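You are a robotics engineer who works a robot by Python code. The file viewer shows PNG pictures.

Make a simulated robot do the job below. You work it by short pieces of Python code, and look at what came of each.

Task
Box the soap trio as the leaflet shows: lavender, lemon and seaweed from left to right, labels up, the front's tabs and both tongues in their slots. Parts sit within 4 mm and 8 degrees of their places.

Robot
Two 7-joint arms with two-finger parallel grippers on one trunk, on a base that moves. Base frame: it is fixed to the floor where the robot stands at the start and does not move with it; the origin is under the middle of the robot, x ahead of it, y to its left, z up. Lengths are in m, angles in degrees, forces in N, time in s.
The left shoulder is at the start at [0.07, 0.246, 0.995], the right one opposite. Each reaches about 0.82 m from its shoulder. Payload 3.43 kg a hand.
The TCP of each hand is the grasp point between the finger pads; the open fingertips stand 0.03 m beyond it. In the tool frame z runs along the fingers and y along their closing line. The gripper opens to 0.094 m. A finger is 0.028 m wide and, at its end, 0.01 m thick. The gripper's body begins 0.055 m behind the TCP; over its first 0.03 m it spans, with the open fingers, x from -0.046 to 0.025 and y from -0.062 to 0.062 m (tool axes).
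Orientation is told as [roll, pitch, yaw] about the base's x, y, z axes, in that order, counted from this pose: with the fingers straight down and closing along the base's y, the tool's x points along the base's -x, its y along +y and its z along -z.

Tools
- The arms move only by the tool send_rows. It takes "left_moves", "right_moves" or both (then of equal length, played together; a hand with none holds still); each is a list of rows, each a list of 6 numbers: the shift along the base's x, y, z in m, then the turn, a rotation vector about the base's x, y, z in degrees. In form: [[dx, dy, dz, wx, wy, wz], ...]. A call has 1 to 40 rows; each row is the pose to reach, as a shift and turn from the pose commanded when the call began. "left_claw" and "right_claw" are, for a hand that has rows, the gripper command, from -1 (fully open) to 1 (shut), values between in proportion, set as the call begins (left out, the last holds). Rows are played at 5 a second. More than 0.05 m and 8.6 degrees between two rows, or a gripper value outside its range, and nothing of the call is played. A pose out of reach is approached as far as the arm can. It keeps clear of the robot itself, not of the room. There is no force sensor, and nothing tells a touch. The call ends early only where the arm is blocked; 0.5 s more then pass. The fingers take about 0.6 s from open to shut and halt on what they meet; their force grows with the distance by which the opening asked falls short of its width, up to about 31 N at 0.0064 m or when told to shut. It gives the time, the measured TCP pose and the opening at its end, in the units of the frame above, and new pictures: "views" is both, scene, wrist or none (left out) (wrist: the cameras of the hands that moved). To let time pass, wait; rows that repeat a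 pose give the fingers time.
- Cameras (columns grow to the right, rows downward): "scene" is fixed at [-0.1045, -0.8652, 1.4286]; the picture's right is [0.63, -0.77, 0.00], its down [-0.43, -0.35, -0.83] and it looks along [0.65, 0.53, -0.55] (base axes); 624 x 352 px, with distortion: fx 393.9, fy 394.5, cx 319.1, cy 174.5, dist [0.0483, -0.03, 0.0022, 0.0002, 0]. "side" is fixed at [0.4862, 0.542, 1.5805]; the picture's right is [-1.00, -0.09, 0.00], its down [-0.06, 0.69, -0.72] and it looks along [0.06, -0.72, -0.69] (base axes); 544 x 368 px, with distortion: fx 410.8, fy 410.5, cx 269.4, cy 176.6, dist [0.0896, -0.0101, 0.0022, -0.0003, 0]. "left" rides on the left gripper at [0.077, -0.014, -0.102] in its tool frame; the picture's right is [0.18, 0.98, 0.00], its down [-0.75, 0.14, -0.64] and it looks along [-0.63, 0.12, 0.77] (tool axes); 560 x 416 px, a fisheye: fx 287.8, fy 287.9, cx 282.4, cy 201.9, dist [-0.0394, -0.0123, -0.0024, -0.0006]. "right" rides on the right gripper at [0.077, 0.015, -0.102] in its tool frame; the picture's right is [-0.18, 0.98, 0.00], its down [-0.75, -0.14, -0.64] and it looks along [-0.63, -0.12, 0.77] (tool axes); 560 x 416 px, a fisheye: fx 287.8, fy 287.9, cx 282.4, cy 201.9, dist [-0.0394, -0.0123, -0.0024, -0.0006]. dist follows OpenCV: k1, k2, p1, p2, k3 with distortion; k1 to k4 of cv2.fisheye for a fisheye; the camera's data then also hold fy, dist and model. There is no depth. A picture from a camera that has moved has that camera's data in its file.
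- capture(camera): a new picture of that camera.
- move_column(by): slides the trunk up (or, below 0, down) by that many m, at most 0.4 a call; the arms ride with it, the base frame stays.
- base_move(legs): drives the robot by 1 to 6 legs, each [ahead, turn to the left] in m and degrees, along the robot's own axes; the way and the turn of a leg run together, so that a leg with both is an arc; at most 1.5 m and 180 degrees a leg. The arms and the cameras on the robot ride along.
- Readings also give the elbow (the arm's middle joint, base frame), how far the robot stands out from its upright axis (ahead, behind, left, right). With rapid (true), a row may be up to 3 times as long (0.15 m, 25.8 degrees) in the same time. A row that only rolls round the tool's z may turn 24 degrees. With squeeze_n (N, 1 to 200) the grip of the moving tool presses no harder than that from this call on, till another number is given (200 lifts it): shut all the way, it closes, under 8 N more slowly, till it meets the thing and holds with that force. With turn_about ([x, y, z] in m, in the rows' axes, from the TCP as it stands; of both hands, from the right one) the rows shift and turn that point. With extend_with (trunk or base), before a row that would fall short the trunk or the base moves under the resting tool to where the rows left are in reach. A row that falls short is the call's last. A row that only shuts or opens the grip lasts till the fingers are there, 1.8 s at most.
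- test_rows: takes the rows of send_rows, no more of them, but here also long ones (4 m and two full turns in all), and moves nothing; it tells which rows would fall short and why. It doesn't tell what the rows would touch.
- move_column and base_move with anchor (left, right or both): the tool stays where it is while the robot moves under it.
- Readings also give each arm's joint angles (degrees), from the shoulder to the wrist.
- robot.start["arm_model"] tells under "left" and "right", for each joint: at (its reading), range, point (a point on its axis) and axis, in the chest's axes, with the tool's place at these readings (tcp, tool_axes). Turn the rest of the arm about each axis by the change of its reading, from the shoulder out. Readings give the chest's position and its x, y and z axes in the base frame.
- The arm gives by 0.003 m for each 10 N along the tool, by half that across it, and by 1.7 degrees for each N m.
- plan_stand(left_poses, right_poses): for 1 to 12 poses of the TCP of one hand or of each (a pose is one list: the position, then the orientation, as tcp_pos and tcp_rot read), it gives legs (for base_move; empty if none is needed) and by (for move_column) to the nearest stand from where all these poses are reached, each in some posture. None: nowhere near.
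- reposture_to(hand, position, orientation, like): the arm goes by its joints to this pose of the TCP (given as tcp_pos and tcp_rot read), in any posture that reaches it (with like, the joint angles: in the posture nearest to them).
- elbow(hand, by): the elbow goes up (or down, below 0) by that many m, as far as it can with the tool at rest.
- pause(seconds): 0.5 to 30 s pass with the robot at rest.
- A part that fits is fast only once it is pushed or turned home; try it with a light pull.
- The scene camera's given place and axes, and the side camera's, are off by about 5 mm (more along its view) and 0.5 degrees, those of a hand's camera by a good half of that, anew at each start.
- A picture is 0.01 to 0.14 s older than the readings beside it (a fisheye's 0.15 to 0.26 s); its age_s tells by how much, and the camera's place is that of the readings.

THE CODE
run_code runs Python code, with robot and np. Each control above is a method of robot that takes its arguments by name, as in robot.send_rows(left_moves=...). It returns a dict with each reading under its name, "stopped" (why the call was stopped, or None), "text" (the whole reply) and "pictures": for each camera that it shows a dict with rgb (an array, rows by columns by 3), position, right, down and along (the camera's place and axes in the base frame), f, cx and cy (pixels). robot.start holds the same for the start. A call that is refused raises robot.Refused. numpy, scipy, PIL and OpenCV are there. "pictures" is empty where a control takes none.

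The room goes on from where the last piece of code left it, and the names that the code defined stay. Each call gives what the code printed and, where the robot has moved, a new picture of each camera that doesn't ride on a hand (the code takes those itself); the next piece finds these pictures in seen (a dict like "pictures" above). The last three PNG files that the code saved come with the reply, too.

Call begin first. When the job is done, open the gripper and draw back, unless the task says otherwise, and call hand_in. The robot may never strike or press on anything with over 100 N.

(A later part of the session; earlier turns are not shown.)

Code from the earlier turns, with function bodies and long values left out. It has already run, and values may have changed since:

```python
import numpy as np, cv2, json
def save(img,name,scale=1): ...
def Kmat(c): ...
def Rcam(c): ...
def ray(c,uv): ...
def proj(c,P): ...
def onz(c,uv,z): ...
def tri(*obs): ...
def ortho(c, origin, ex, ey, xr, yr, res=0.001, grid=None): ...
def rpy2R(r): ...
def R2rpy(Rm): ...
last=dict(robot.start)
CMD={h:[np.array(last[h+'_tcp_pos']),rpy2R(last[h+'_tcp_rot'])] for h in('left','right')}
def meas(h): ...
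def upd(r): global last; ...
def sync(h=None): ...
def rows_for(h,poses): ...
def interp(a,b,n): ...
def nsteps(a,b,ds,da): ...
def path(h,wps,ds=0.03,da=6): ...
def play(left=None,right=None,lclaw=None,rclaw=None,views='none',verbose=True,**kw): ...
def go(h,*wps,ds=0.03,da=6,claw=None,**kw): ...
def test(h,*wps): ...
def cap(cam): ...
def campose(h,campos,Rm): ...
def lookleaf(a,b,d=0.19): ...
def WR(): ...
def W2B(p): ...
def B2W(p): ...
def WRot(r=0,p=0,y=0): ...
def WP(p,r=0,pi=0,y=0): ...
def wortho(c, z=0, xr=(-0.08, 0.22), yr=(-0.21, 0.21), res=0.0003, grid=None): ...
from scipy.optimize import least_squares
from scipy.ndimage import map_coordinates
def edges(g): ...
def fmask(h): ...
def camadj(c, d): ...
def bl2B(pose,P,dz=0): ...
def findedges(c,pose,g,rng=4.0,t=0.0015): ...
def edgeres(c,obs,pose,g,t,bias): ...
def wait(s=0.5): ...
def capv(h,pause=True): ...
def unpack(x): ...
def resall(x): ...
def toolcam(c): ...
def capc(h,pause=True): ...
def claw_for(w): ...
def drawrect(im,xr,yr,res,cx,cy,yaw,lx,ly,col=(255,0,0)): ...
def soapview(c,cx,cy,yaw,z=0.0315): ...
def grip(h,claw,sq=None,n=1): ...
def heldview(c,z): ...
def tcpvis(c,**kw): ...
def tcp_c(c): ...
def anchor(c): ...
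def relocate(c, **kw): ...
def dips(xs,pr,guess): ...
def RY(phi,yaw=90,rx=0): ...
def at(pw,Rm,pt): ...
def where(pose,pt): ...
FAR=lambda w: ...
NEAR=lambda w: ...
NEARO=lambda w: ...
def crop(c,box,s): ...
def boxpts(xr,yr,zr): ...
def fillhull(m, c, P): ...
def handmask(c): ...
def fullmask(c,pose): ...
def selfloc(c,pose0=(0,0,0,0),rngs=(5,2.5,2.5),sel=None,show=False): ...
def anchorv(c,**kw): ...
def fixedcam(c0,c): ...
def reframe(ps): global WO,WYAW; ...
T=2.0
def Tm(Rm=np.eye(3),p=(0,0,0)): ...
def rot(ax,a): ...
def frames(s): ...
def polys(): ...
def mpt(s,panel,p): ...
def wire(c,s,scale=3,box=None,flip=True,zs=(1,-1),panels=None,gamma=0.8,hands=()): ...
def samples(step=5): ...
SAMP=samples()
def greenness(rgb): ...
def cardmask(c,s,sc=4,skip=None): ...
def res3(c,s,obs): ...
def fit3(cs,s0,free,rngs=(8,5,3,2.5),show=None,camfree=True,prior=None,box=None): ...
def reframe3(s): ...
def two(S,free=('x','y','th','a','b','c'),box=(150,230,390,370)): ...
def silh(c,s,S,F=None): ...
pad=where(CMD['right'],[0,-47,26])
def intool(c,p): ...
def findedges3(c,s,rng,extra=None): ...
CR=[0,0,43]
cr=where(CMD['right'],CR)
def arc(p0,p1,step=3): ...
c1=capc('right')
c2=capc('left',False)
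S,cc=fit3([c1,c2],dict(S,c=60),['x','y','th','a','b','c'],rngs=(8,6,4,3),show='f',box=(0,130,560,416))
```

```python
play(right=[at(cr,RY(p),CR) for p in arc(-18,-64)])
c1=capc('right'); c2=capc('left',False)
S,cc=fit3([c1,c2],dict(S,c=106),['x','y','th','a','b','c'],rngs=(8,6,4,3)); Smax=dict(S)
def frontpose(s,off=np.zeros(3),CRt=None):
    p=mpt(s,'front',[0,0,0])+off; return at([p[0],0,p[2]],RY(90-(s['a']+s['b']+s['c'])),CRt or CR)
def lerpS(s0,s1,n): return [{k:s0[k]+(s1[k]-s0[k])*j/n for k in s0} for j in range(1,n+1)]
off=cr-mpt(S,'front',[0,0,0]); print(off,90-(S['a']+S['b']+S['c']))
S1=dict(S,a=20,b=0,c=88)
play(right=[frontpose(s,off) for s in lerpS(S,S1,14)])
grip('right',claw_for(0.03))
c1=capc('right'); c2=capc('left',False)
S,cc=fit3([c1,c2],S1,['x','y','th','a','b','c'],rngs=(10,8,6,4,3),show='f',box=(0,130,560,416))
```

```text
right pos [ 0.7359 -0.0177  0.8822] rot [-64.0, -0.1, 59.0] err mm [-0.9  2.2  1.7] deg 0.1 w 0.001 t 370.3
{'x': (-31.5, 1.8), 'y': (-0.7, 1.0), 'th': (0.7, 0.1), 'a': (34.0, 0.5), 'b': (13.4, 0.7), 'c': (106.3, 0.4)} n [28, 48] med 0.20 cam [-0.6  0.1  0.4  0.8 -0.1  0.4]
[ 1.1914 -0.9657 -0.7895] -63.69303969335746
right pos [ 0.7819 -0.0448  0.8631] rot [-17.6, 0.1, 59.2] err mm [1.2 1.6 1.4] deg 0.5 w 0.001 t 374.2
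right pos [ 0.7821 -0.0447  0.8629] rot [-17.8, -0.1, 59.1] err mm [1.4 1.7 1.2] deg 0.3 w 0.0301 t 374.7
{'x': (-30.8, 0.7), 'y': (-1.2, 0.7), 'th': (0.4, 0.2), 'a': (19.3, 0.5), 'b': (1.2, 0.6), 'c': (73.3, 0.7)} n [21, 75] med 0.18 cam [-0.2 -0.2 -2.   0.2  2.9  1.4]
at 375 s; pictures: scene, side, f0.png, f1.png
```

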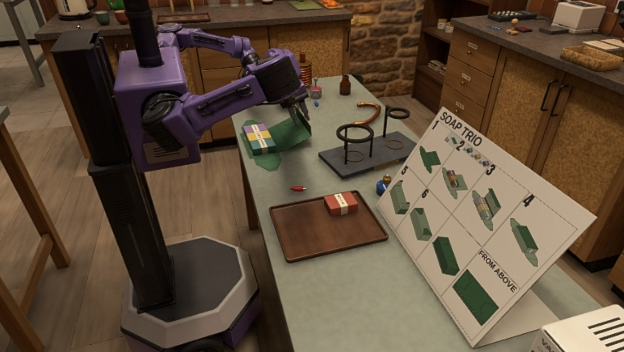

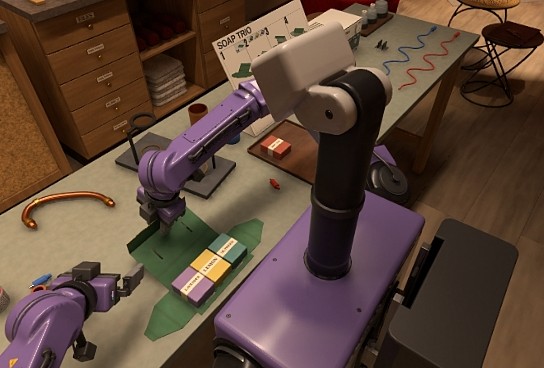

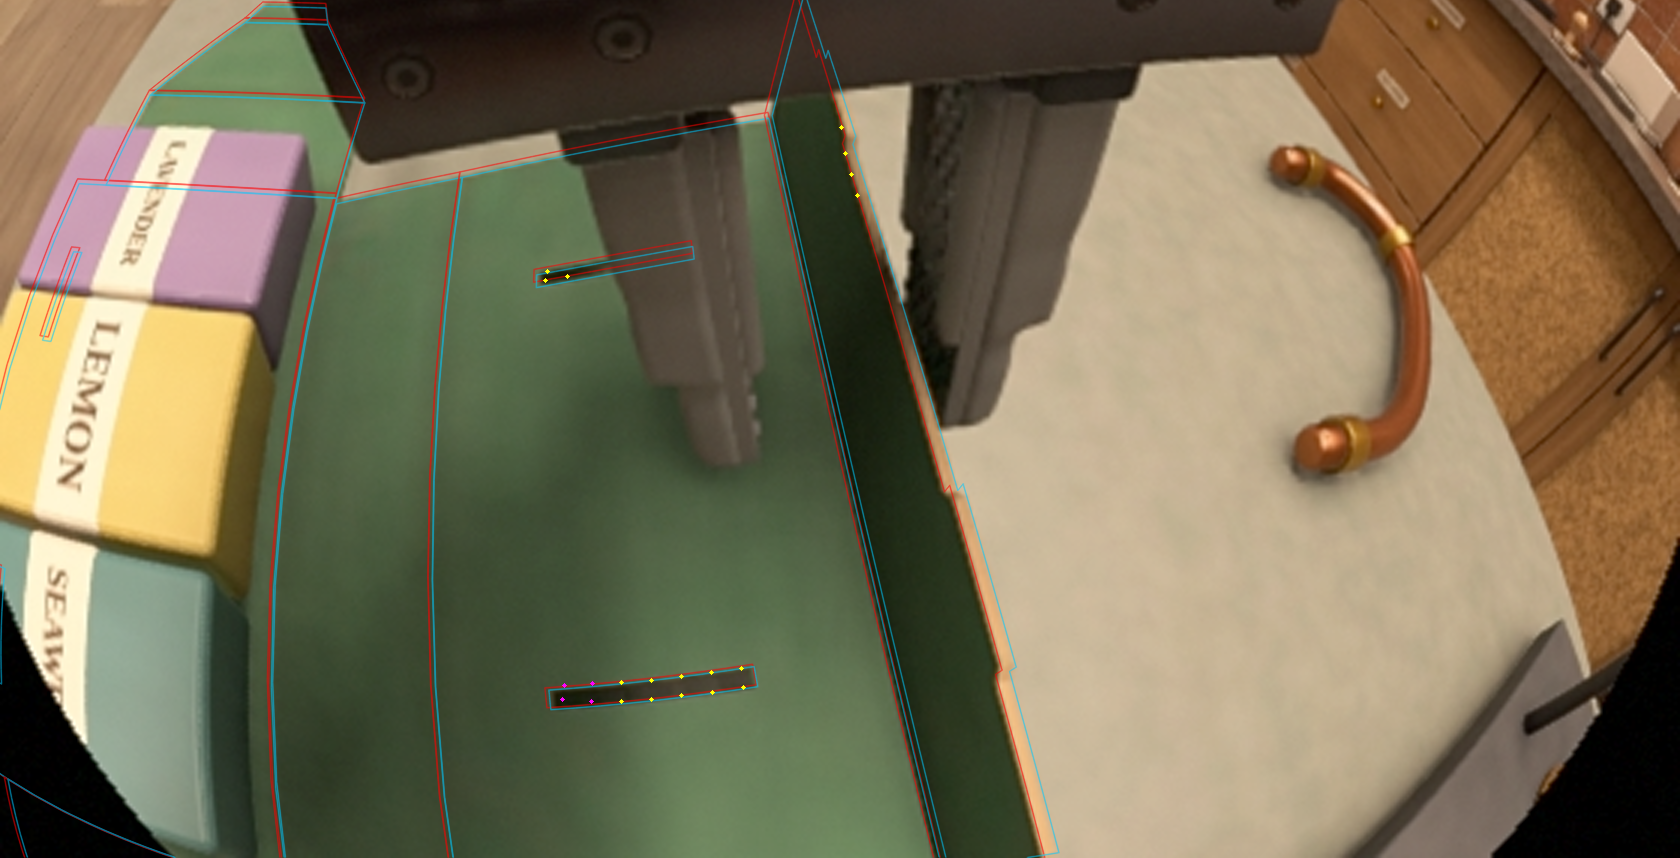

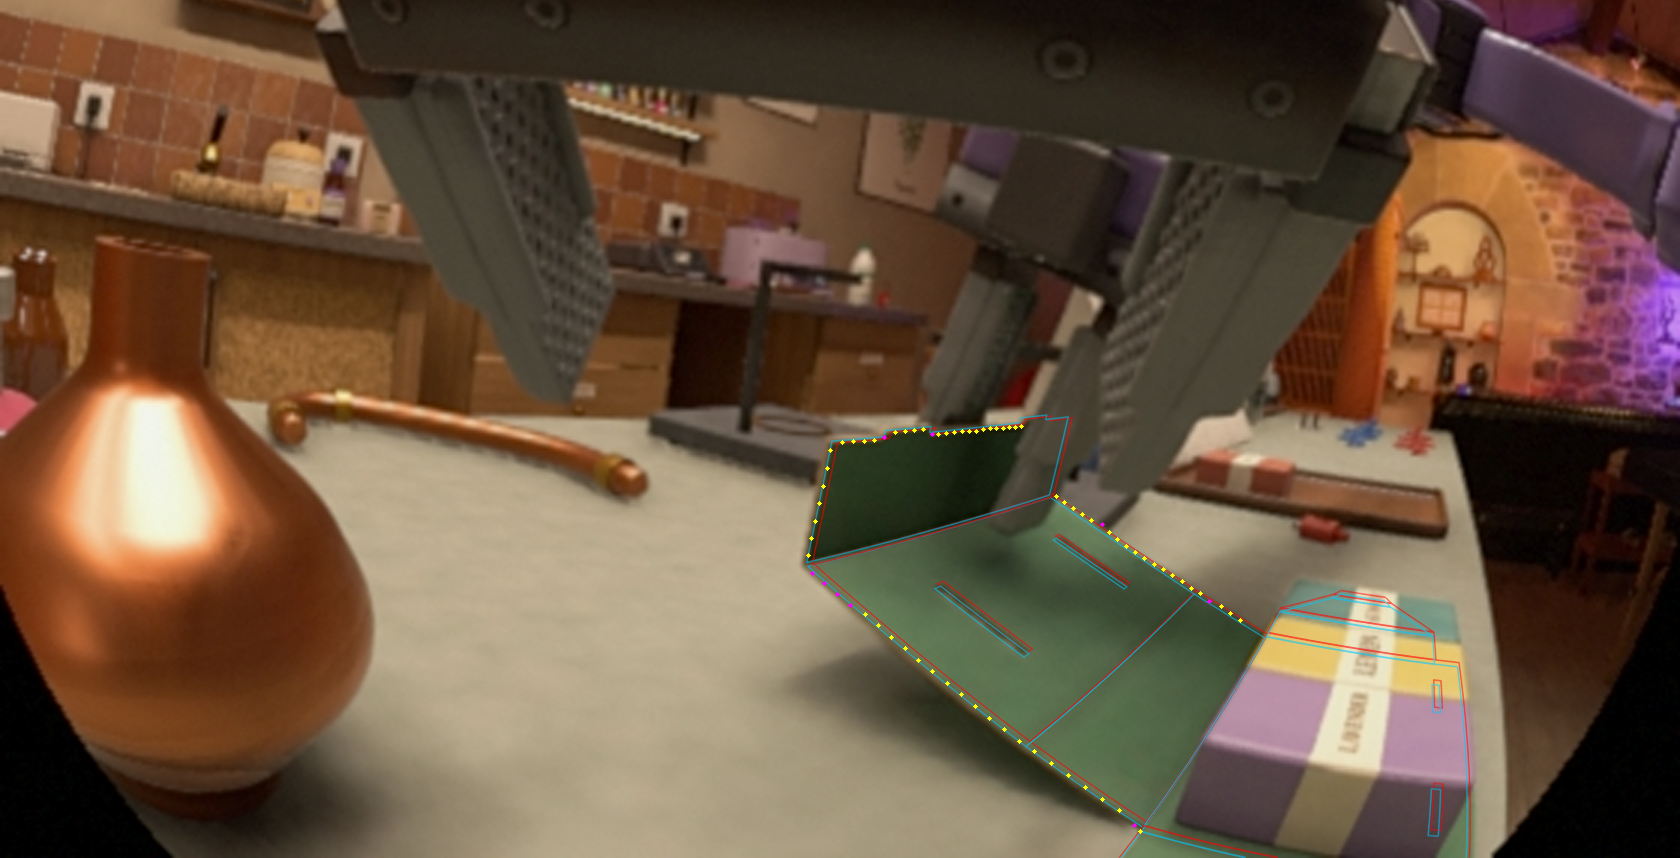

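```python
wait(5)
c1=capc('right'); c2=capc('left',False)
S,cc=fit3([c1,c2],S,['x','y','th','a','b','c'],rngs=(4,3))
def offs(cc0): return (B2W(CMD[cc0['hand']][0])-B2W(tcp_c(cc0)[0]))*1e3
off=offs(cc[0]); print(off); off[1]=0
CR=[0,0,44]
go('right',frontpose(S,off),ds=0.004,da=3); grip('right',1,25)
S1=dict(S,a=12,b=2,c=100); S2=dict(S,a=10,b=2,c=127)
pp=[frontpose(s,off) for s in lerpS(S,S1,8)+lerpS(S1,S2,10)]
print(robot.test_rows(right_moves=rows_for('right',pp))['text'])
play(right=pp[:14]); c1=capc('right'); c2=capc('left',False)
S,cc=fit3([c1,c2],lerpS(S1,S2,10)[5],['x','y','th','a','b','c'],rngs=(8,6,4,3),show='f',box=(0,130,560,416))
print('crease',intool(cc[0],mpt(S,'front',[0,0,0])))
```

```text
{'x': (-30.3, 0.8), 'y': (-1.4, 0.8), 'th': (0.6, 0.2), 'a': (19.6, 0.5), 'b': (1.0, 0.6), 'c': (73.0, 0.7)} n [22, 73] med 0.20 cam [-0.4 -0.2 -0.7  0.4  3.   1.6]
[-0.4385 -0.4027 -1.1718]
right pos [ 0.7886 -0.049   0.8652] rot [-3.5, 0.0, 58.8] err mm [-0.6  2.5  0.4] deg 0.1 w 0.0301 t 382.3
right pos [ 0.7895 -0.0509  0.8654] rot [-3.3, -0.1, 59.0] err mm [0.3 0.6 0.6] deg 0.3 w 0.0011 t 383.3
every row is in reach
right pos [ 0.7718 -0.0403  0.8397] rot [-38.9, -0.2, 58.8] err mm [-0.1  0.8  1. ] deg 0.3 w 0.001 t 386.5
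{'x': (-31.1, 0.7), 'y': (-3.4, 0.7), 'th': (-0.7, 0.2), 'a': (10.9, 0.5), 'b': (1.2, 0.6), 'c': (115.3, 0.3)} n [21, 64] med 0.14 cam [ 0.  -7.7 -1.1 -0.   0.1  2.3]
crease [ 0.6185  3.3983 40.6218]
at 387 s; pictures: scene, side, f0.png, f1.png
```

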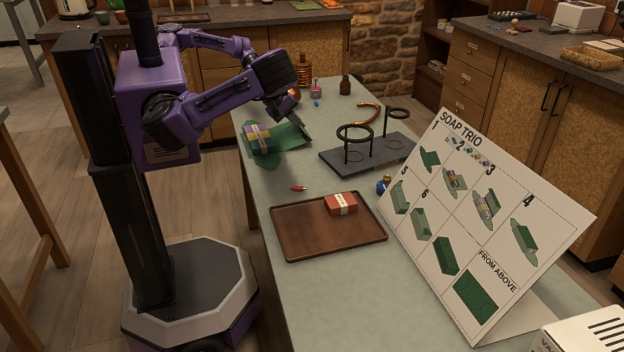

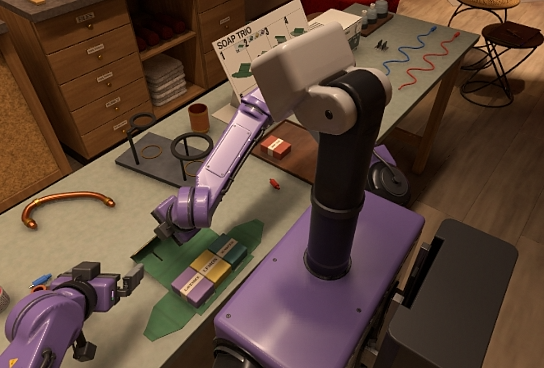

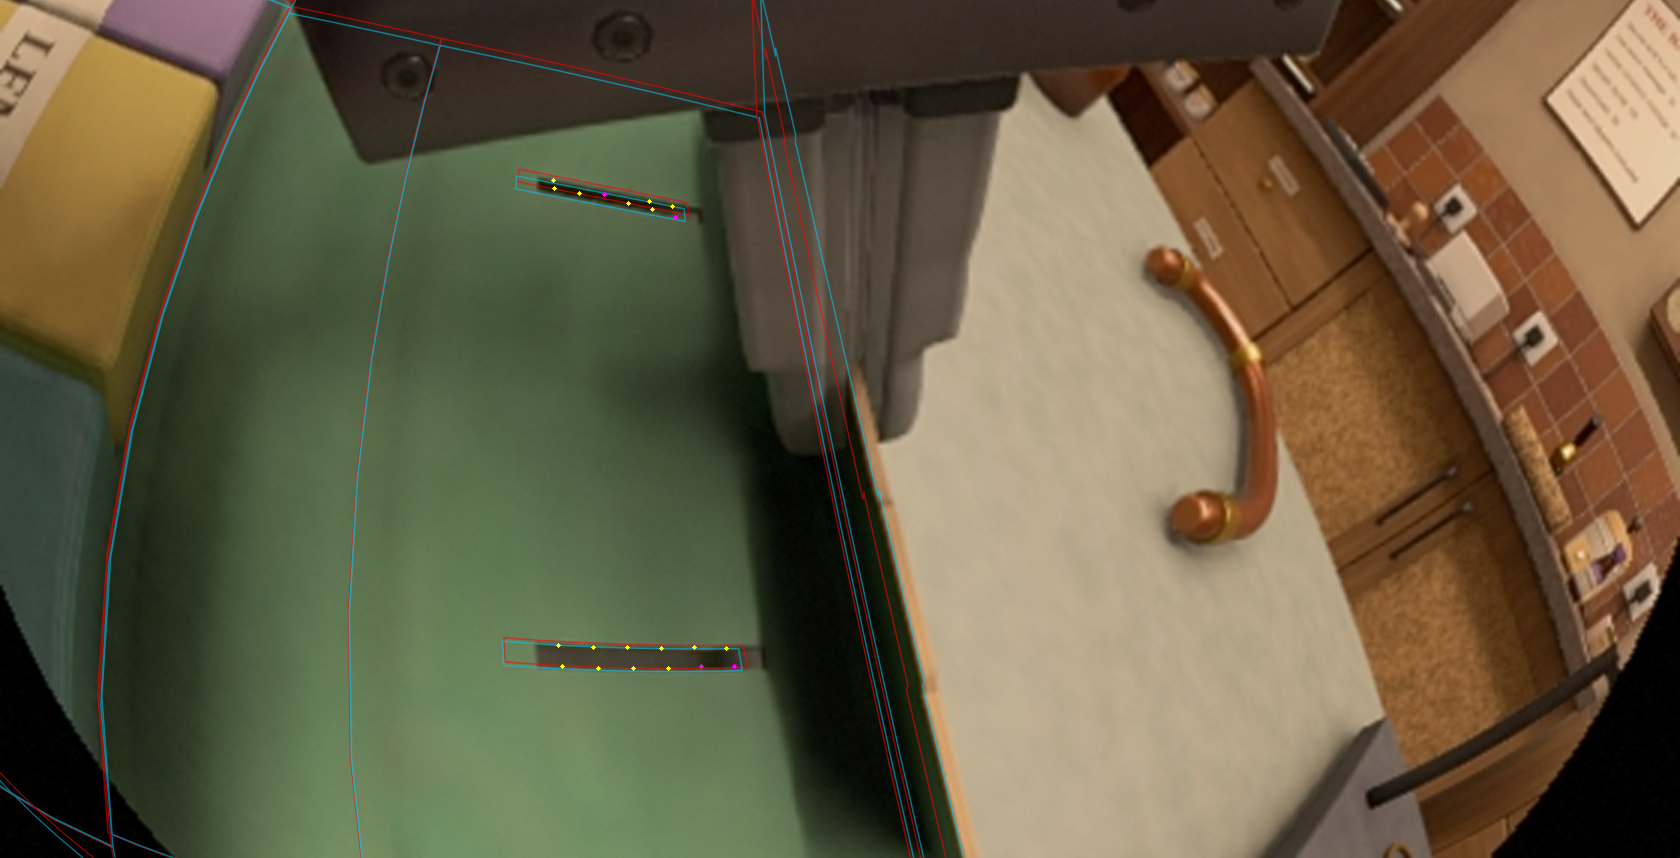

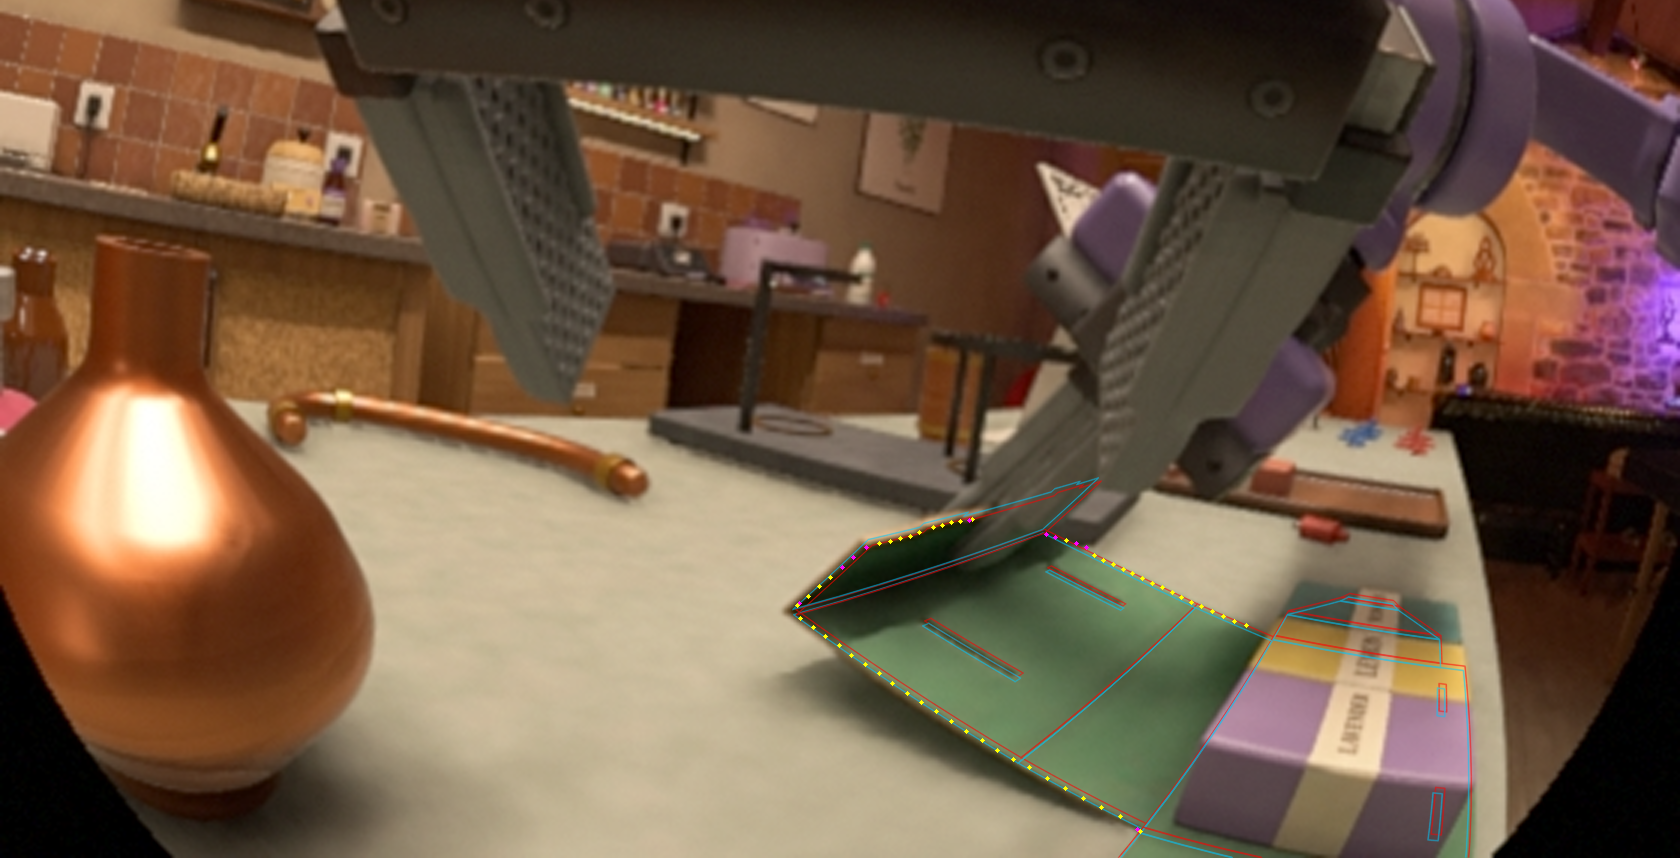

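```python
play(right=pp[14:]); c2=capc('left'); save(crop(c2,(200,230,520,416),4),'a.png')
S3=dict(S2,a=19,b=1,c=90)
play(right=[frontpose(s,off) for s in lerpS(S2,S3,10)])
grip('right',claw_for(0.03))
p=where(CMD['right'],[0,0,0]); go('right',at(p+[-15,0,45],RY(-20),[0,0,0]),claw=None); go('right',at([70,0,150],RY(0),[0,0,0]),claw=-1)
c1=capc('right'); c2=capc('left',False)
S,cc=fit3([c1,c2],S3,['x','y','th','a','b','c'],rngs=(8,6,4,3),show='f',box=(0,130,560,416))
```

```text
right pos [ 0.7674 -0.0373  0.8326] rot [-49.3, 0.0, 58.9] err mm [-0.1  1.1  0.9] deg 0.3 w 0.001 t 388.2
right pos [ 0.78   -0.0437  0.8617] rot [-19.8, -0.2, 58.9] err mm [1.  1.7 0.6] deg 0.3 w 0.001 t 391.1
right pos [ 0.7801 -0.0437  0.8616] rot [-19.8, -0.3, 58.9] err mm [1.1 1.7 0.5] deg 0.4 w 0.0298 t 391.7
right pos [ 0.765  -0.0365  0.905 ] rot [-19.9, -0.3, 58.9] err mm [-1.1  1.1 -1.1] deg 0.3 w 0.0298 t 392.6
right pos [ 0.7452 -0.0229  0.9293] rot [0.1, -0.2, 58.9] err mm [-0.   2.1  0.2] deg 0.2 w 0.0937 t 393.8
{'x': (-30.2, 0.7), 'y': (-3.4, 0.7), 'th': (-0.4, 0.1), 'a': (18.3, 0.4), 'b': (1.2, 0.5), 'c': (88.7, 0.1)} n [104, 86] med 0.17 cam [-3.8 -8.1  6.3  0.1  0.1  1.9]
at 394 s; pictures: scene, side, a.png, f0.png, f1.png
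```

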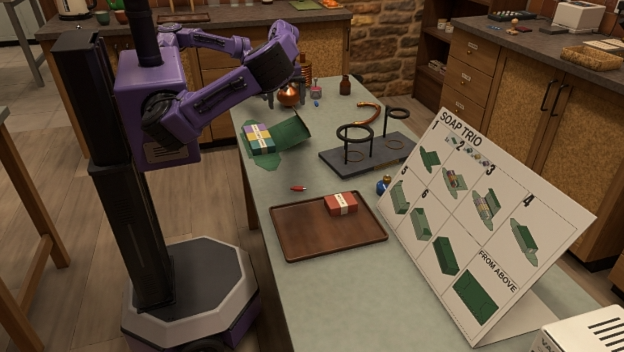

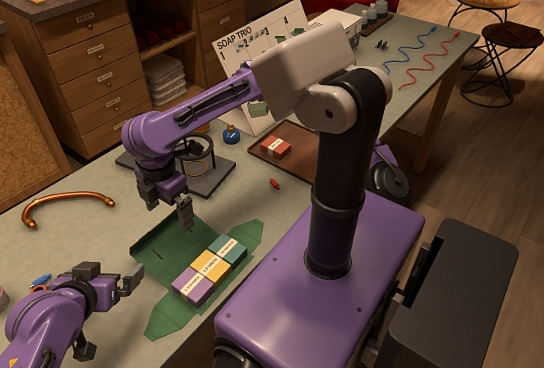

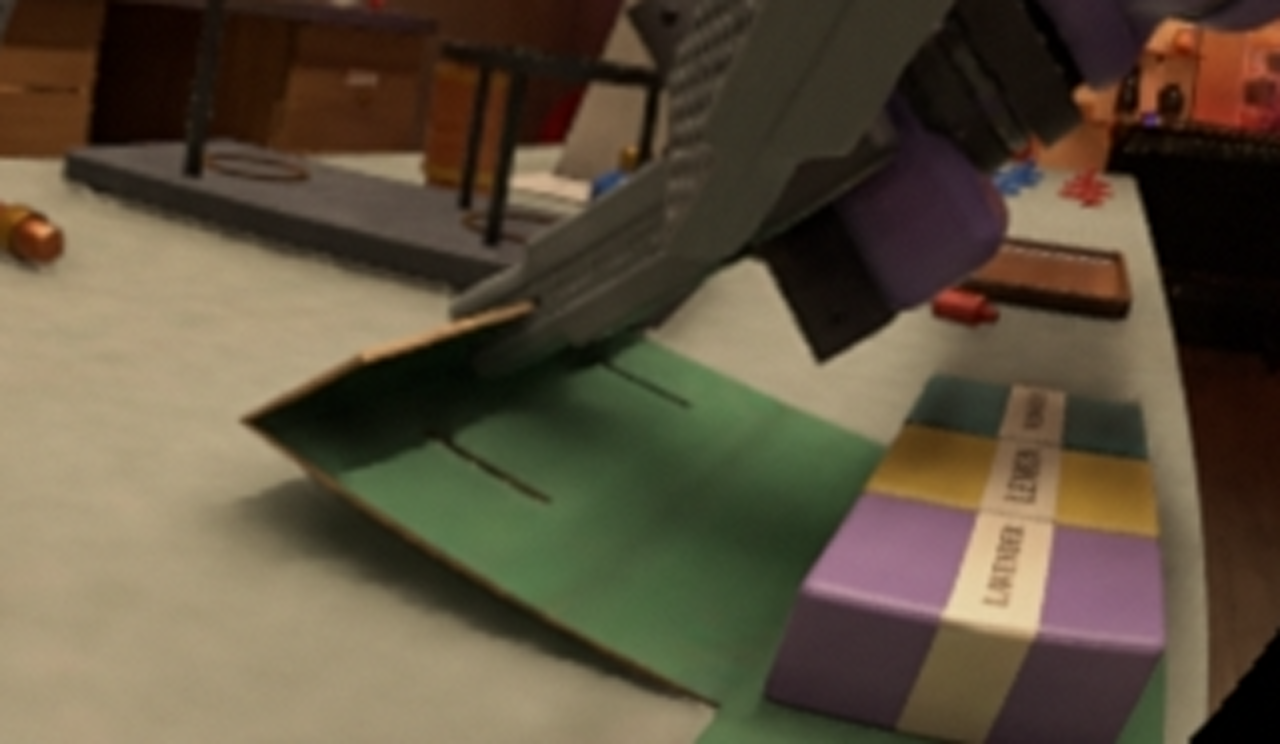

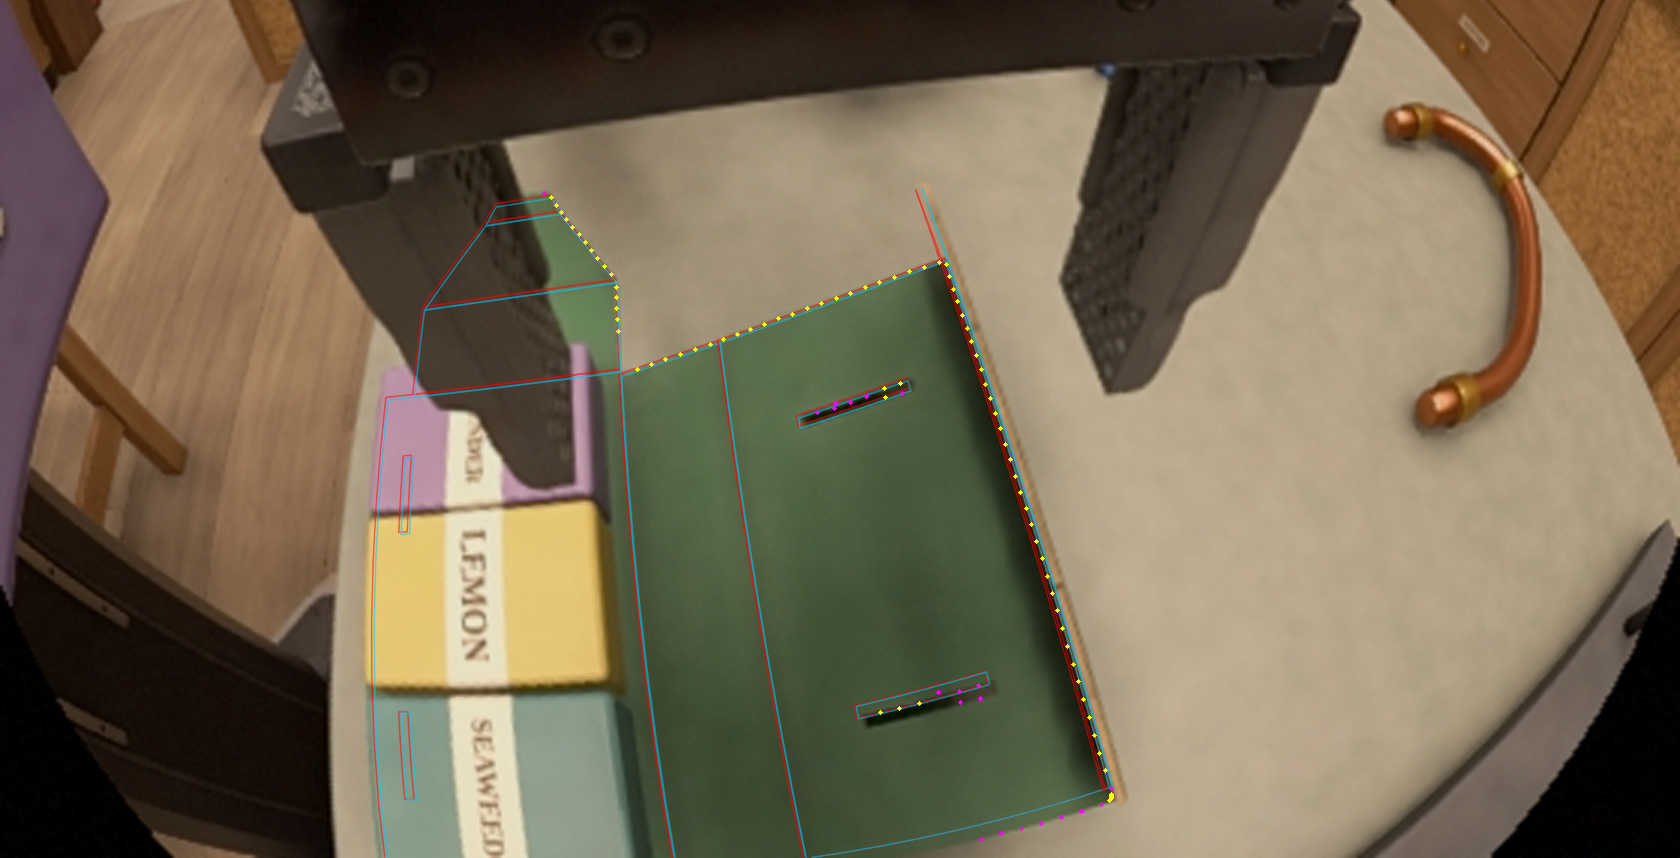

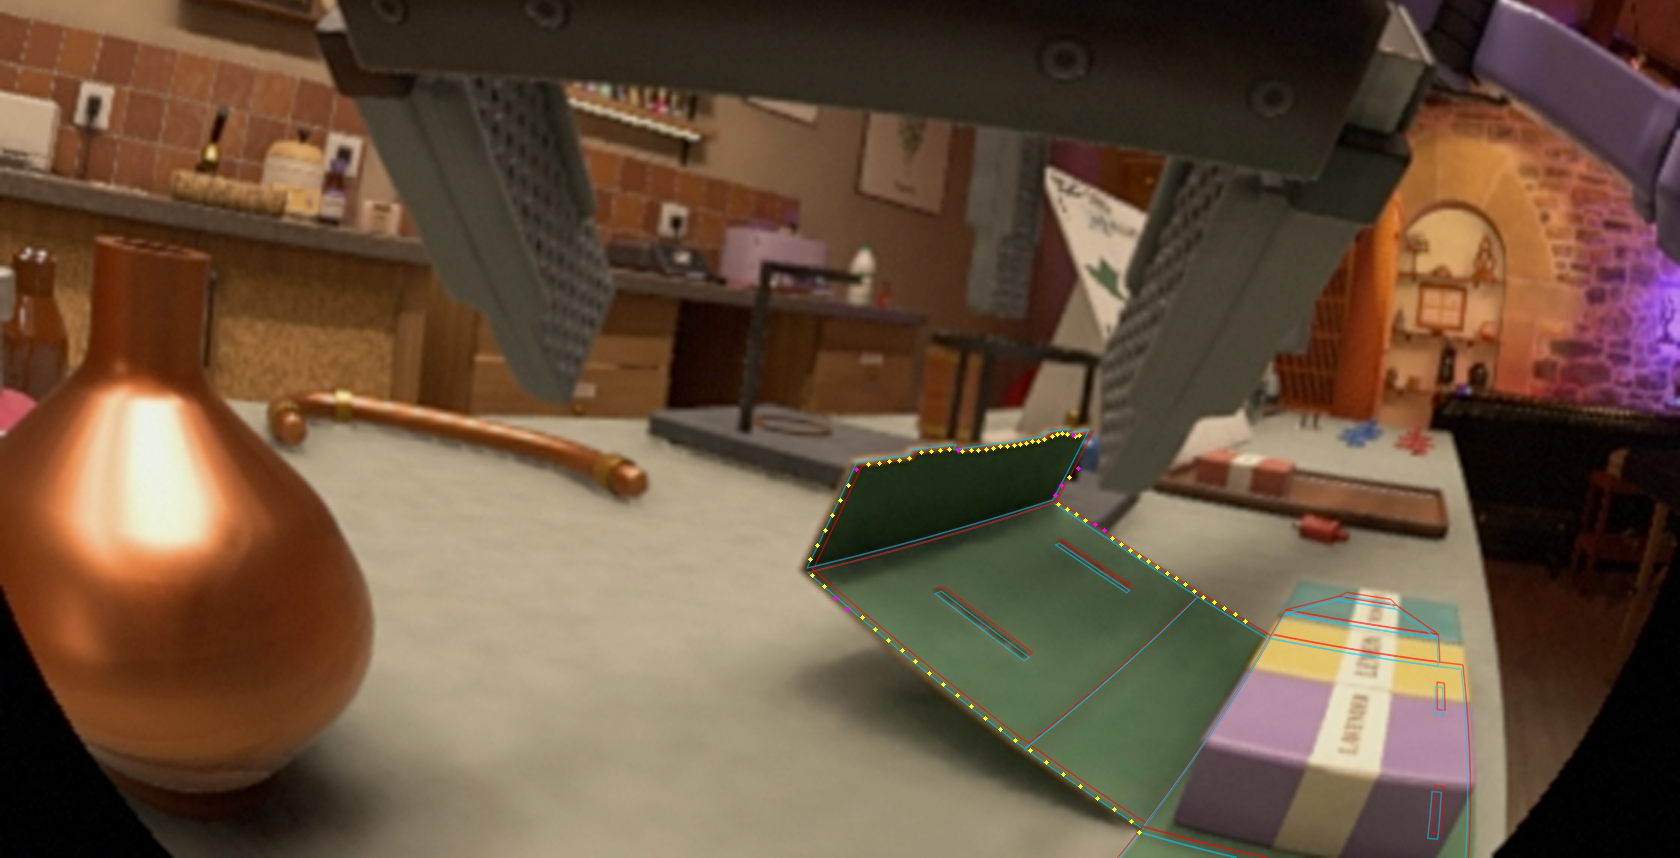

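```python
def fit3(cs,s0,free,rngs=(8,5,3,2.5),show=None,camw=0.6,prior=None,box=None,tie=None):
    s=dict(s0); cs=list(cs); nb=len(free); x=np.r_[[s[k] for k in free],np.zeros(3*len(cs))]; x0=x.copy()
    wt=np.r_[[{'z':0.6,'x':0.05,'y':0.1,'th':0.1}.get(k,0.01) if not(prior and k in prior) else prior[k] for k in free],np.full(3*len(cs),camw)]
    def un(x):
        s=dict(s0); s.update(zip(free,map(float,x[:nb]))); out=[]
        if tie: tie(s)
        for i,c in enumerate(cs):
            c2=dict(c); c2['position']=c['position']+x[nb+3*i:nb+3*i+3]/1e3; out.append(c2)
        return s,out
    for rng in rngs:
        s,cc=un(x); ob=[findedges3(c,s,rng) for c in cc]; fs=max(0.4,rng/6 if rng>3 else 0)
        def f(x):
            s,cc=un(x); e=np.concatenate([res3(c,s,o) for c,o in zip(cc,ob)])
            return np.r_[0.6*np.sign(e)*fs*np.sqrt(np.log1p((e/fs)**2)),(x-x0)*wt]
        r=least_squares(f,x); x=r.x
    s,cc=un(x); cov=np.linalg.pinv(r.jac.T@r.jac)*0.35**2
    print({k:(round(s[k],1),round(float(np.sqrt(cov[i,i])),1)) for i,k in enumerate(free)},'n',[len(o) for o in ob],'med %.2f'%(np.median(abs(r.fun[:-len(x)]))/0.6),'cam',x[nb:].round(1))
    if show:
        for i,(c,o) in enumerate(list(zip(cc,ob))[:3]):
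            im=wire(c,s,flip=False)
            for (_,u),e in zip(o,res3(c,s,o)): cv2.circle(im,tuple(np.round(u*3+1).astype(int)),2,(255,0,255) if abs(e)>0.6 else (255,255,0),-1)
            im=im[::-1,::-1] if c['model']=='fisheye' else im
            if box: im=im[box[1]*3:box[3]*3,box[0]*3:box[2]*3]
            save(np.ascontiguousarray(im),show+str(i)+'.png')
    return s,cc
go('left',(CMD['left'][0]+[0,0,0.08],CMD['left'][1]))
r=upd(robot.base_move(legs=[[-0.07,0]])); sync(); print(last['robot x, y, heading'])
go('right',at([30,-15,170],RY(0,0),[0,0,0]),da=8); c1=capc('right')
go('left',campose('left',W2B([-0.07,0.27,0.12]),WRot(0,-50,-68))); c2=capc('left')
S,cc=fit3([c1,c2],dict(S,x=-30,y=0,th=0),['x','y','th','a','b','c'],show='f',box=(0,130,560,416))
```

```text
left pos [0.8239 0.1269 0.9798] rot [0.1, -53.0, -88.8] err mm [-1.   3.8  0.6] deg 0.1 w 0.0942 t 395.3
[0.3257, 0.2439, -30.5]
right pos [ 0.7033 -0.0175  0.9476] rot [0.1, 0.0, -31.1] err mm [ 0.1 -0.3 -1.5] deg 0.1 w 0.0937 t 399.6
left pos [0.7616 0.1513 0.8919] rot [-0.2, -49.9, -98.9] err mm [ 3.2  1.  -0.6] deg 0.2 w 0.0942 t 401.2
{'x': (-31.7, 0.4), 'y': (0.3, 0.4), 'th': (-0.2, 0.0), 'a': (19.2, 0.5), 'b': (-0.0, 0.8), 'c': (92.5, 0.3)} n [147, 136] med 0.13 cam [-0.6 -0.5 -0.3  0.6  0.5 -0.9]
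at 402 s; pictures: scene, side, f0.png, f1.png
```

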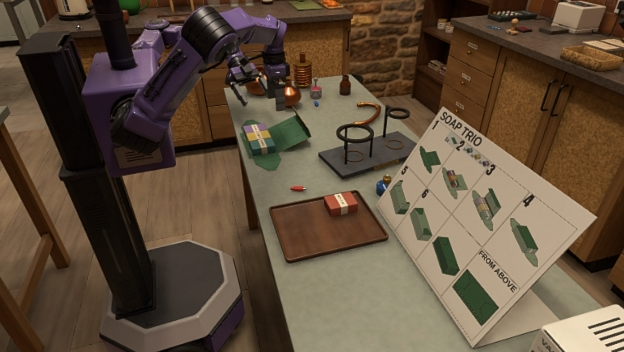

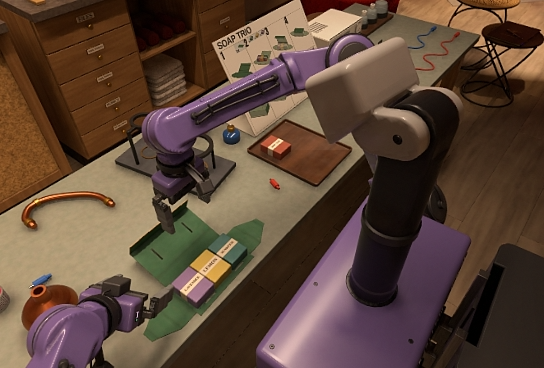

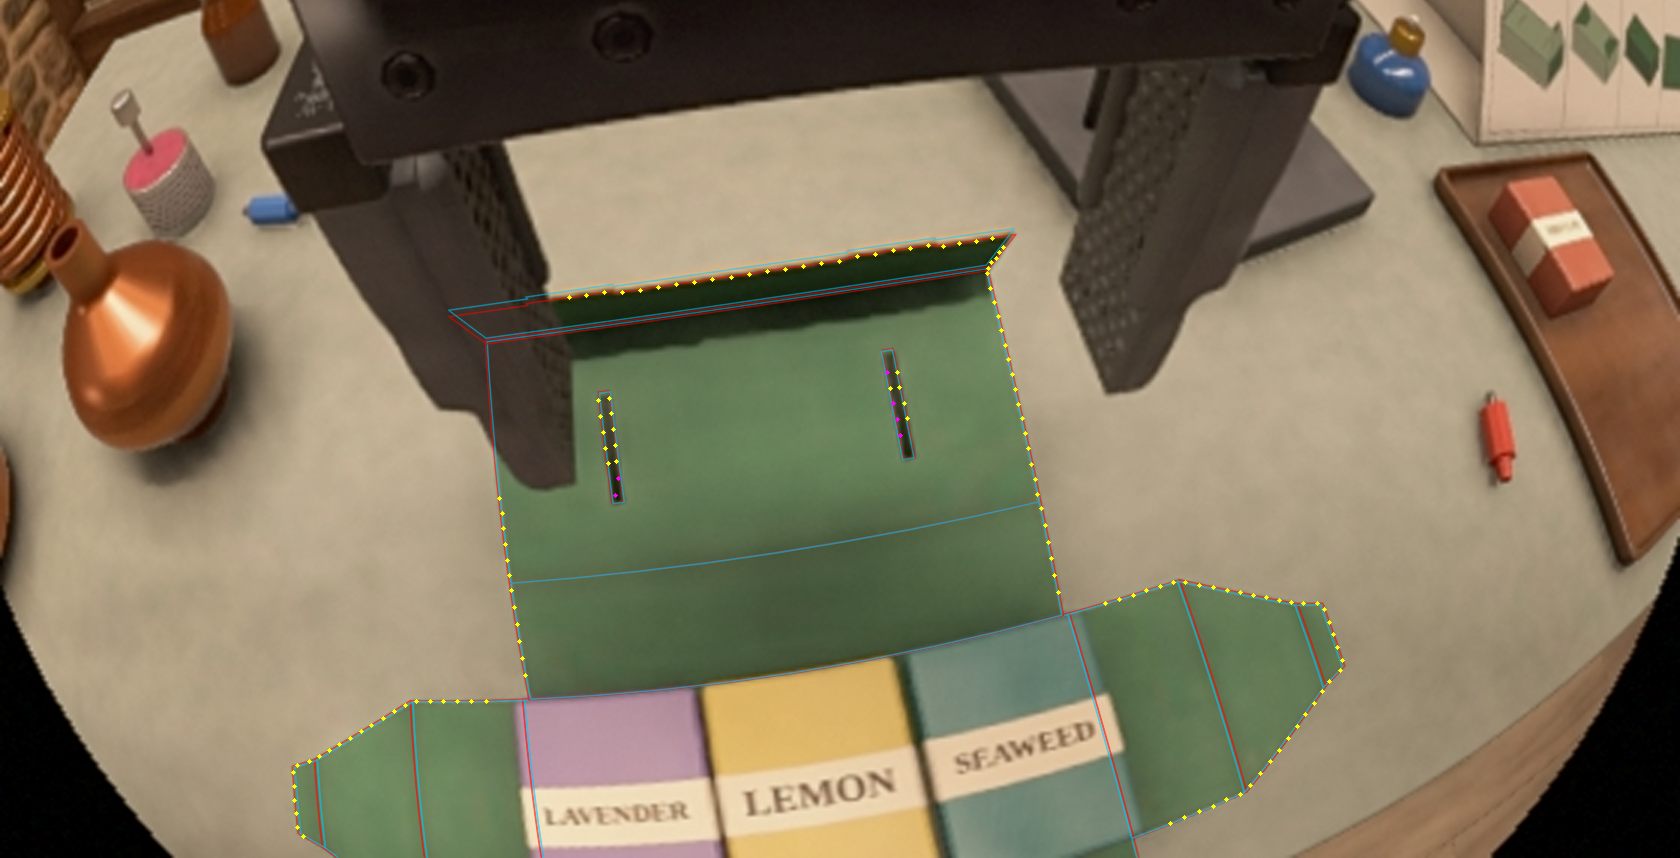

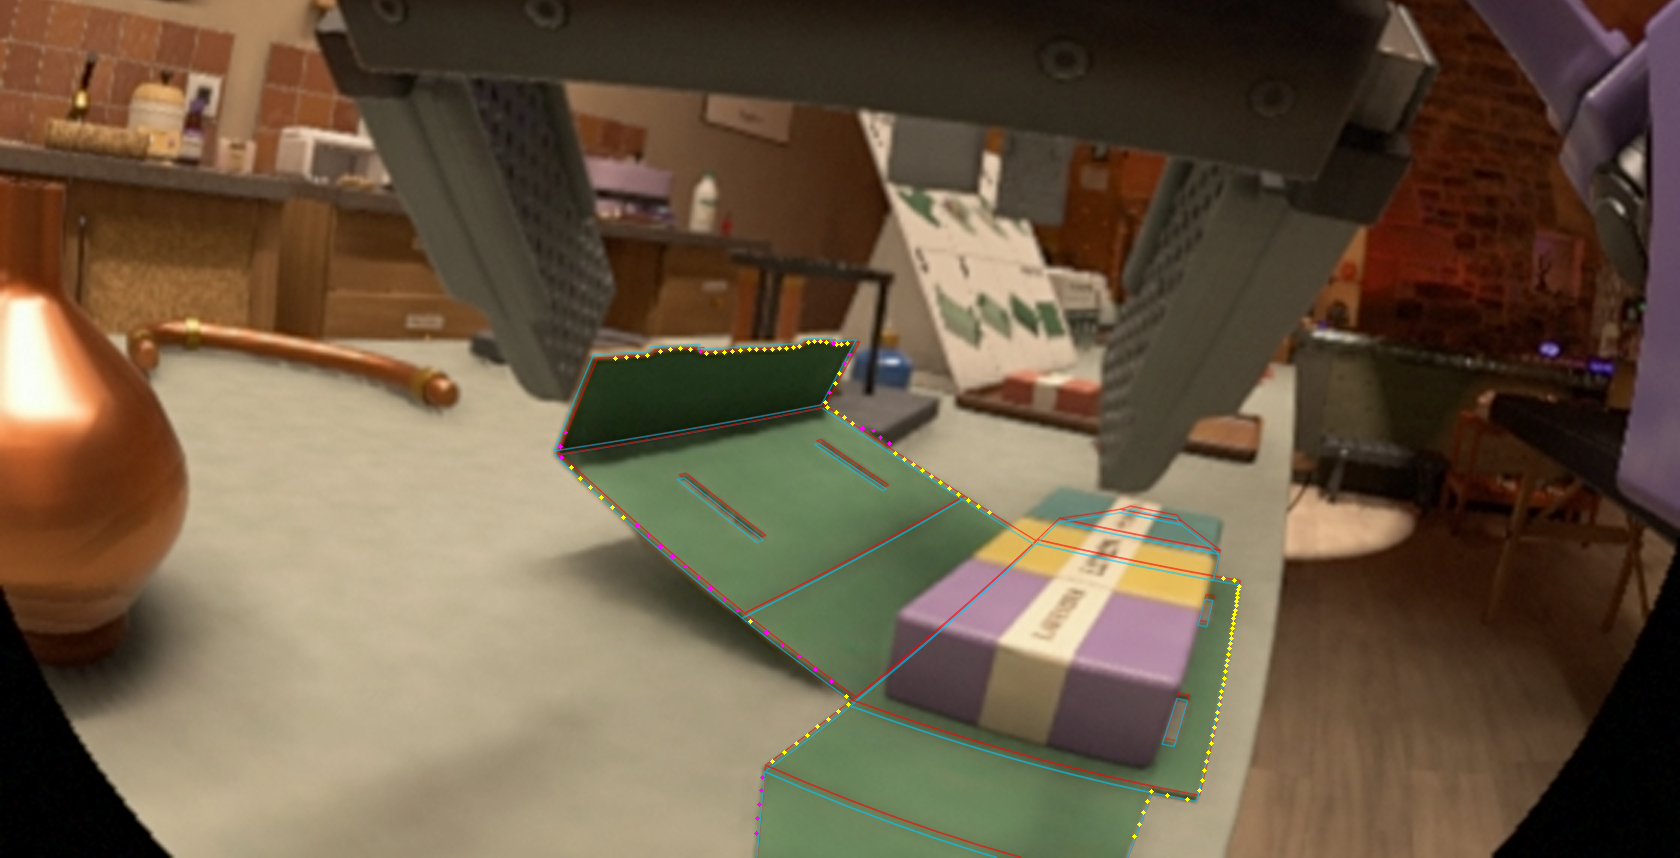

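```python
reframe3(S); S['c']=91.5
CR=[0,0,46]
fp=frontpose(S); up=fp[1]@np.array([0,0,-0.05])
go('right',at([100,0,170],RY(-10),[0,0,0]),(fp[0]+up,fp[1]),claw=claw_for(0.03),da=8)
go('right',fp,ds=0.01); c1=capc('right'); save(wire(c1,S,2),'a.png'); print(offs(c1))
grip('right',1,25)
S1=dict(S,a=91,b=3,c=86)
pp=[frontpose(s) for s in lerpS(S,S1,24)]
print(robot.test_rows(right_moves=rows_for('right',pp))['text'])
```

```text
frame [0.6582 0.0278 0.7791] -31.268442140157507
right pos [ 0.7622 -0.0359  0.9077] rot [-20.7, 0.0, 58.8] err mm [-0.1 -0.5 -2.1] deg 0.1 w 0.0299 t 405.1
right pos [ 0.7796 -0.0429  0.8615] rot [-20.6, 0.0, 58.8] err mm [ 2.2  1.7 -1.5] deg 0.1 w 0.0299 t 406.5
[-1.5102 -0.5968  2.4415]
right pos [ 0.7783 -0.0453  0.8624] rot [-20.5, 0.0, 58.8] err mm [ 0.9 -0.7 -0.6] deg 0.2 w 0.0011 t 408.4
every row is in reach
at 408 s; pictures: scene, side, a.png
```

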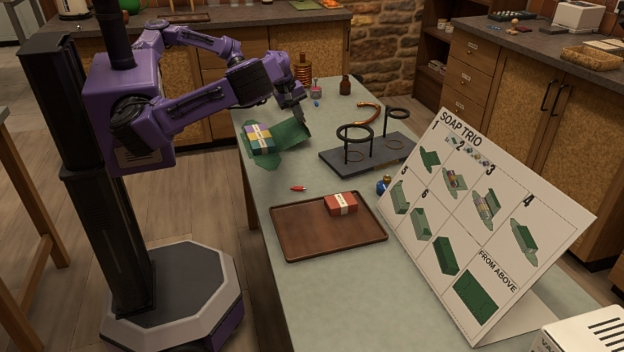

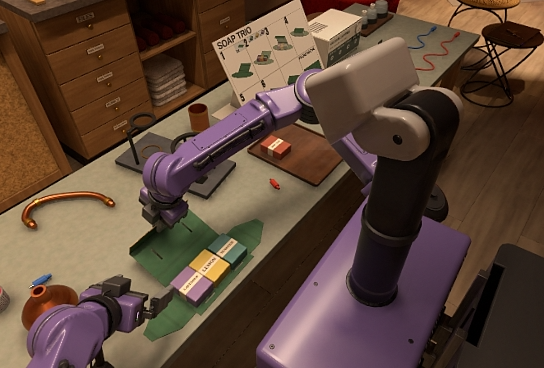

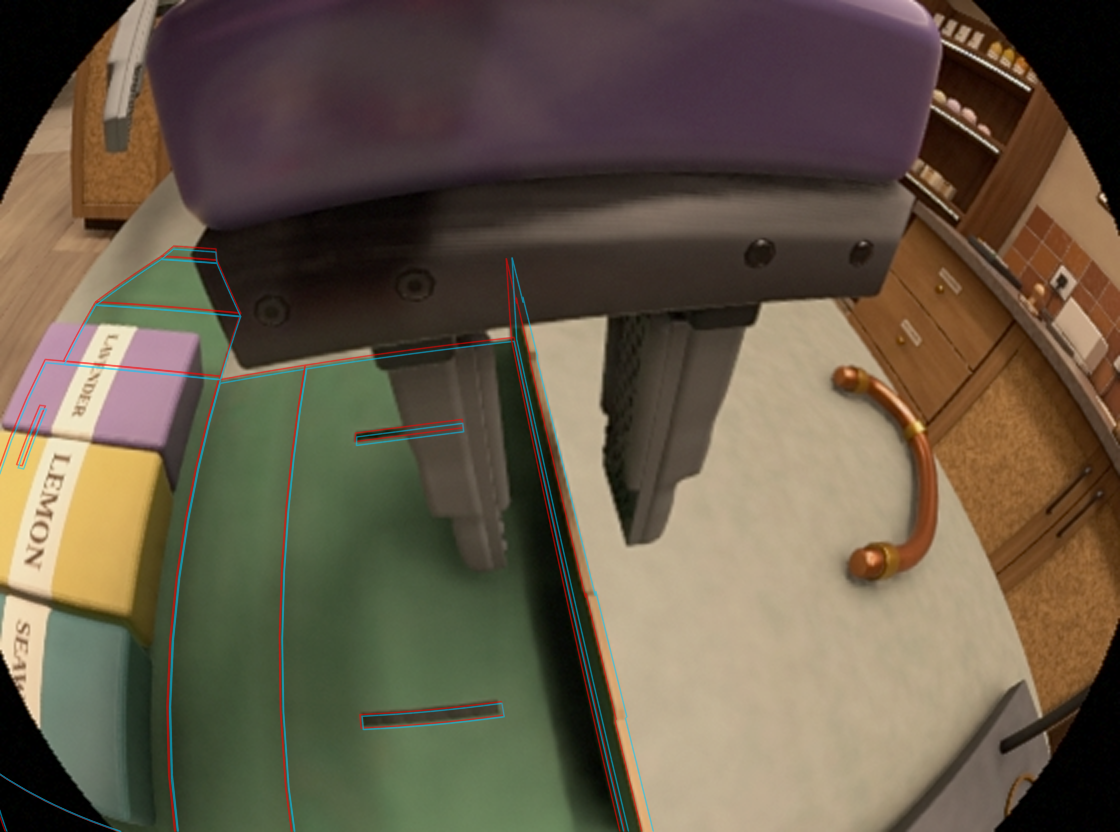

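```python
S1=dict(S,a=60,b=16,c=85); S2=dict(S,a=90,b=20,c=80)
pp=[frontpose(s) for s in lerpS(S,S1,18)+lerpS(S1,S2,10)]
print(robot.test_rows(right_moves=rows_for('right',pp))['text'])
play(right=pp[:24]); c1=capc('right'); c2=capc('left',False)
Sx,cc=fit3([c1,c2],lerpS(S1,S2,10)[5],['x','y','th','a','b','c'],rngs=(8,6,4,3),show='f')
print('crease',intool(cc[0],mpt(Sx,'front',[0,0,0])),last['right_joint angles'],B2W(last['right_elbow']))
```

```text
right hand would fall short: row 27, 28 (row 27: the arm would meet the robot's body; short by 0.008 m and 3.0 degrees; the last pose is in reach with the trunk moved by 0.05 m; with extend_with the robot looks for a place from which the rows are in reach)
right pos [0.655  0.0299 0.9009] rot [-89.0, 0.2, 58.7] err mm [ 1.8 -1.  -0.4] deg 0.6 w 0.0011 t 413.7
{'x': (-3.4, 0.4), 'y': (-1.5, 0.5), 'th': (-0.2, 0.1), 'a': (79.0, 0.4), 'b': (15.4, 0.6), 'c': (87.4, 0.8)} n [51, 112] med 0.25 cam [-1.4 -0.  -0.1  1.4  0.   0.3]
crease [-0.2578  0.6038 43.0691] [141.0, -12.5, 54.6, 138.2, -85.4, -128.8, 114.1] [-0.1356 -0.1431  0.4223]
at 414 s; pictures: scene, side, f0.png, f1.png
```

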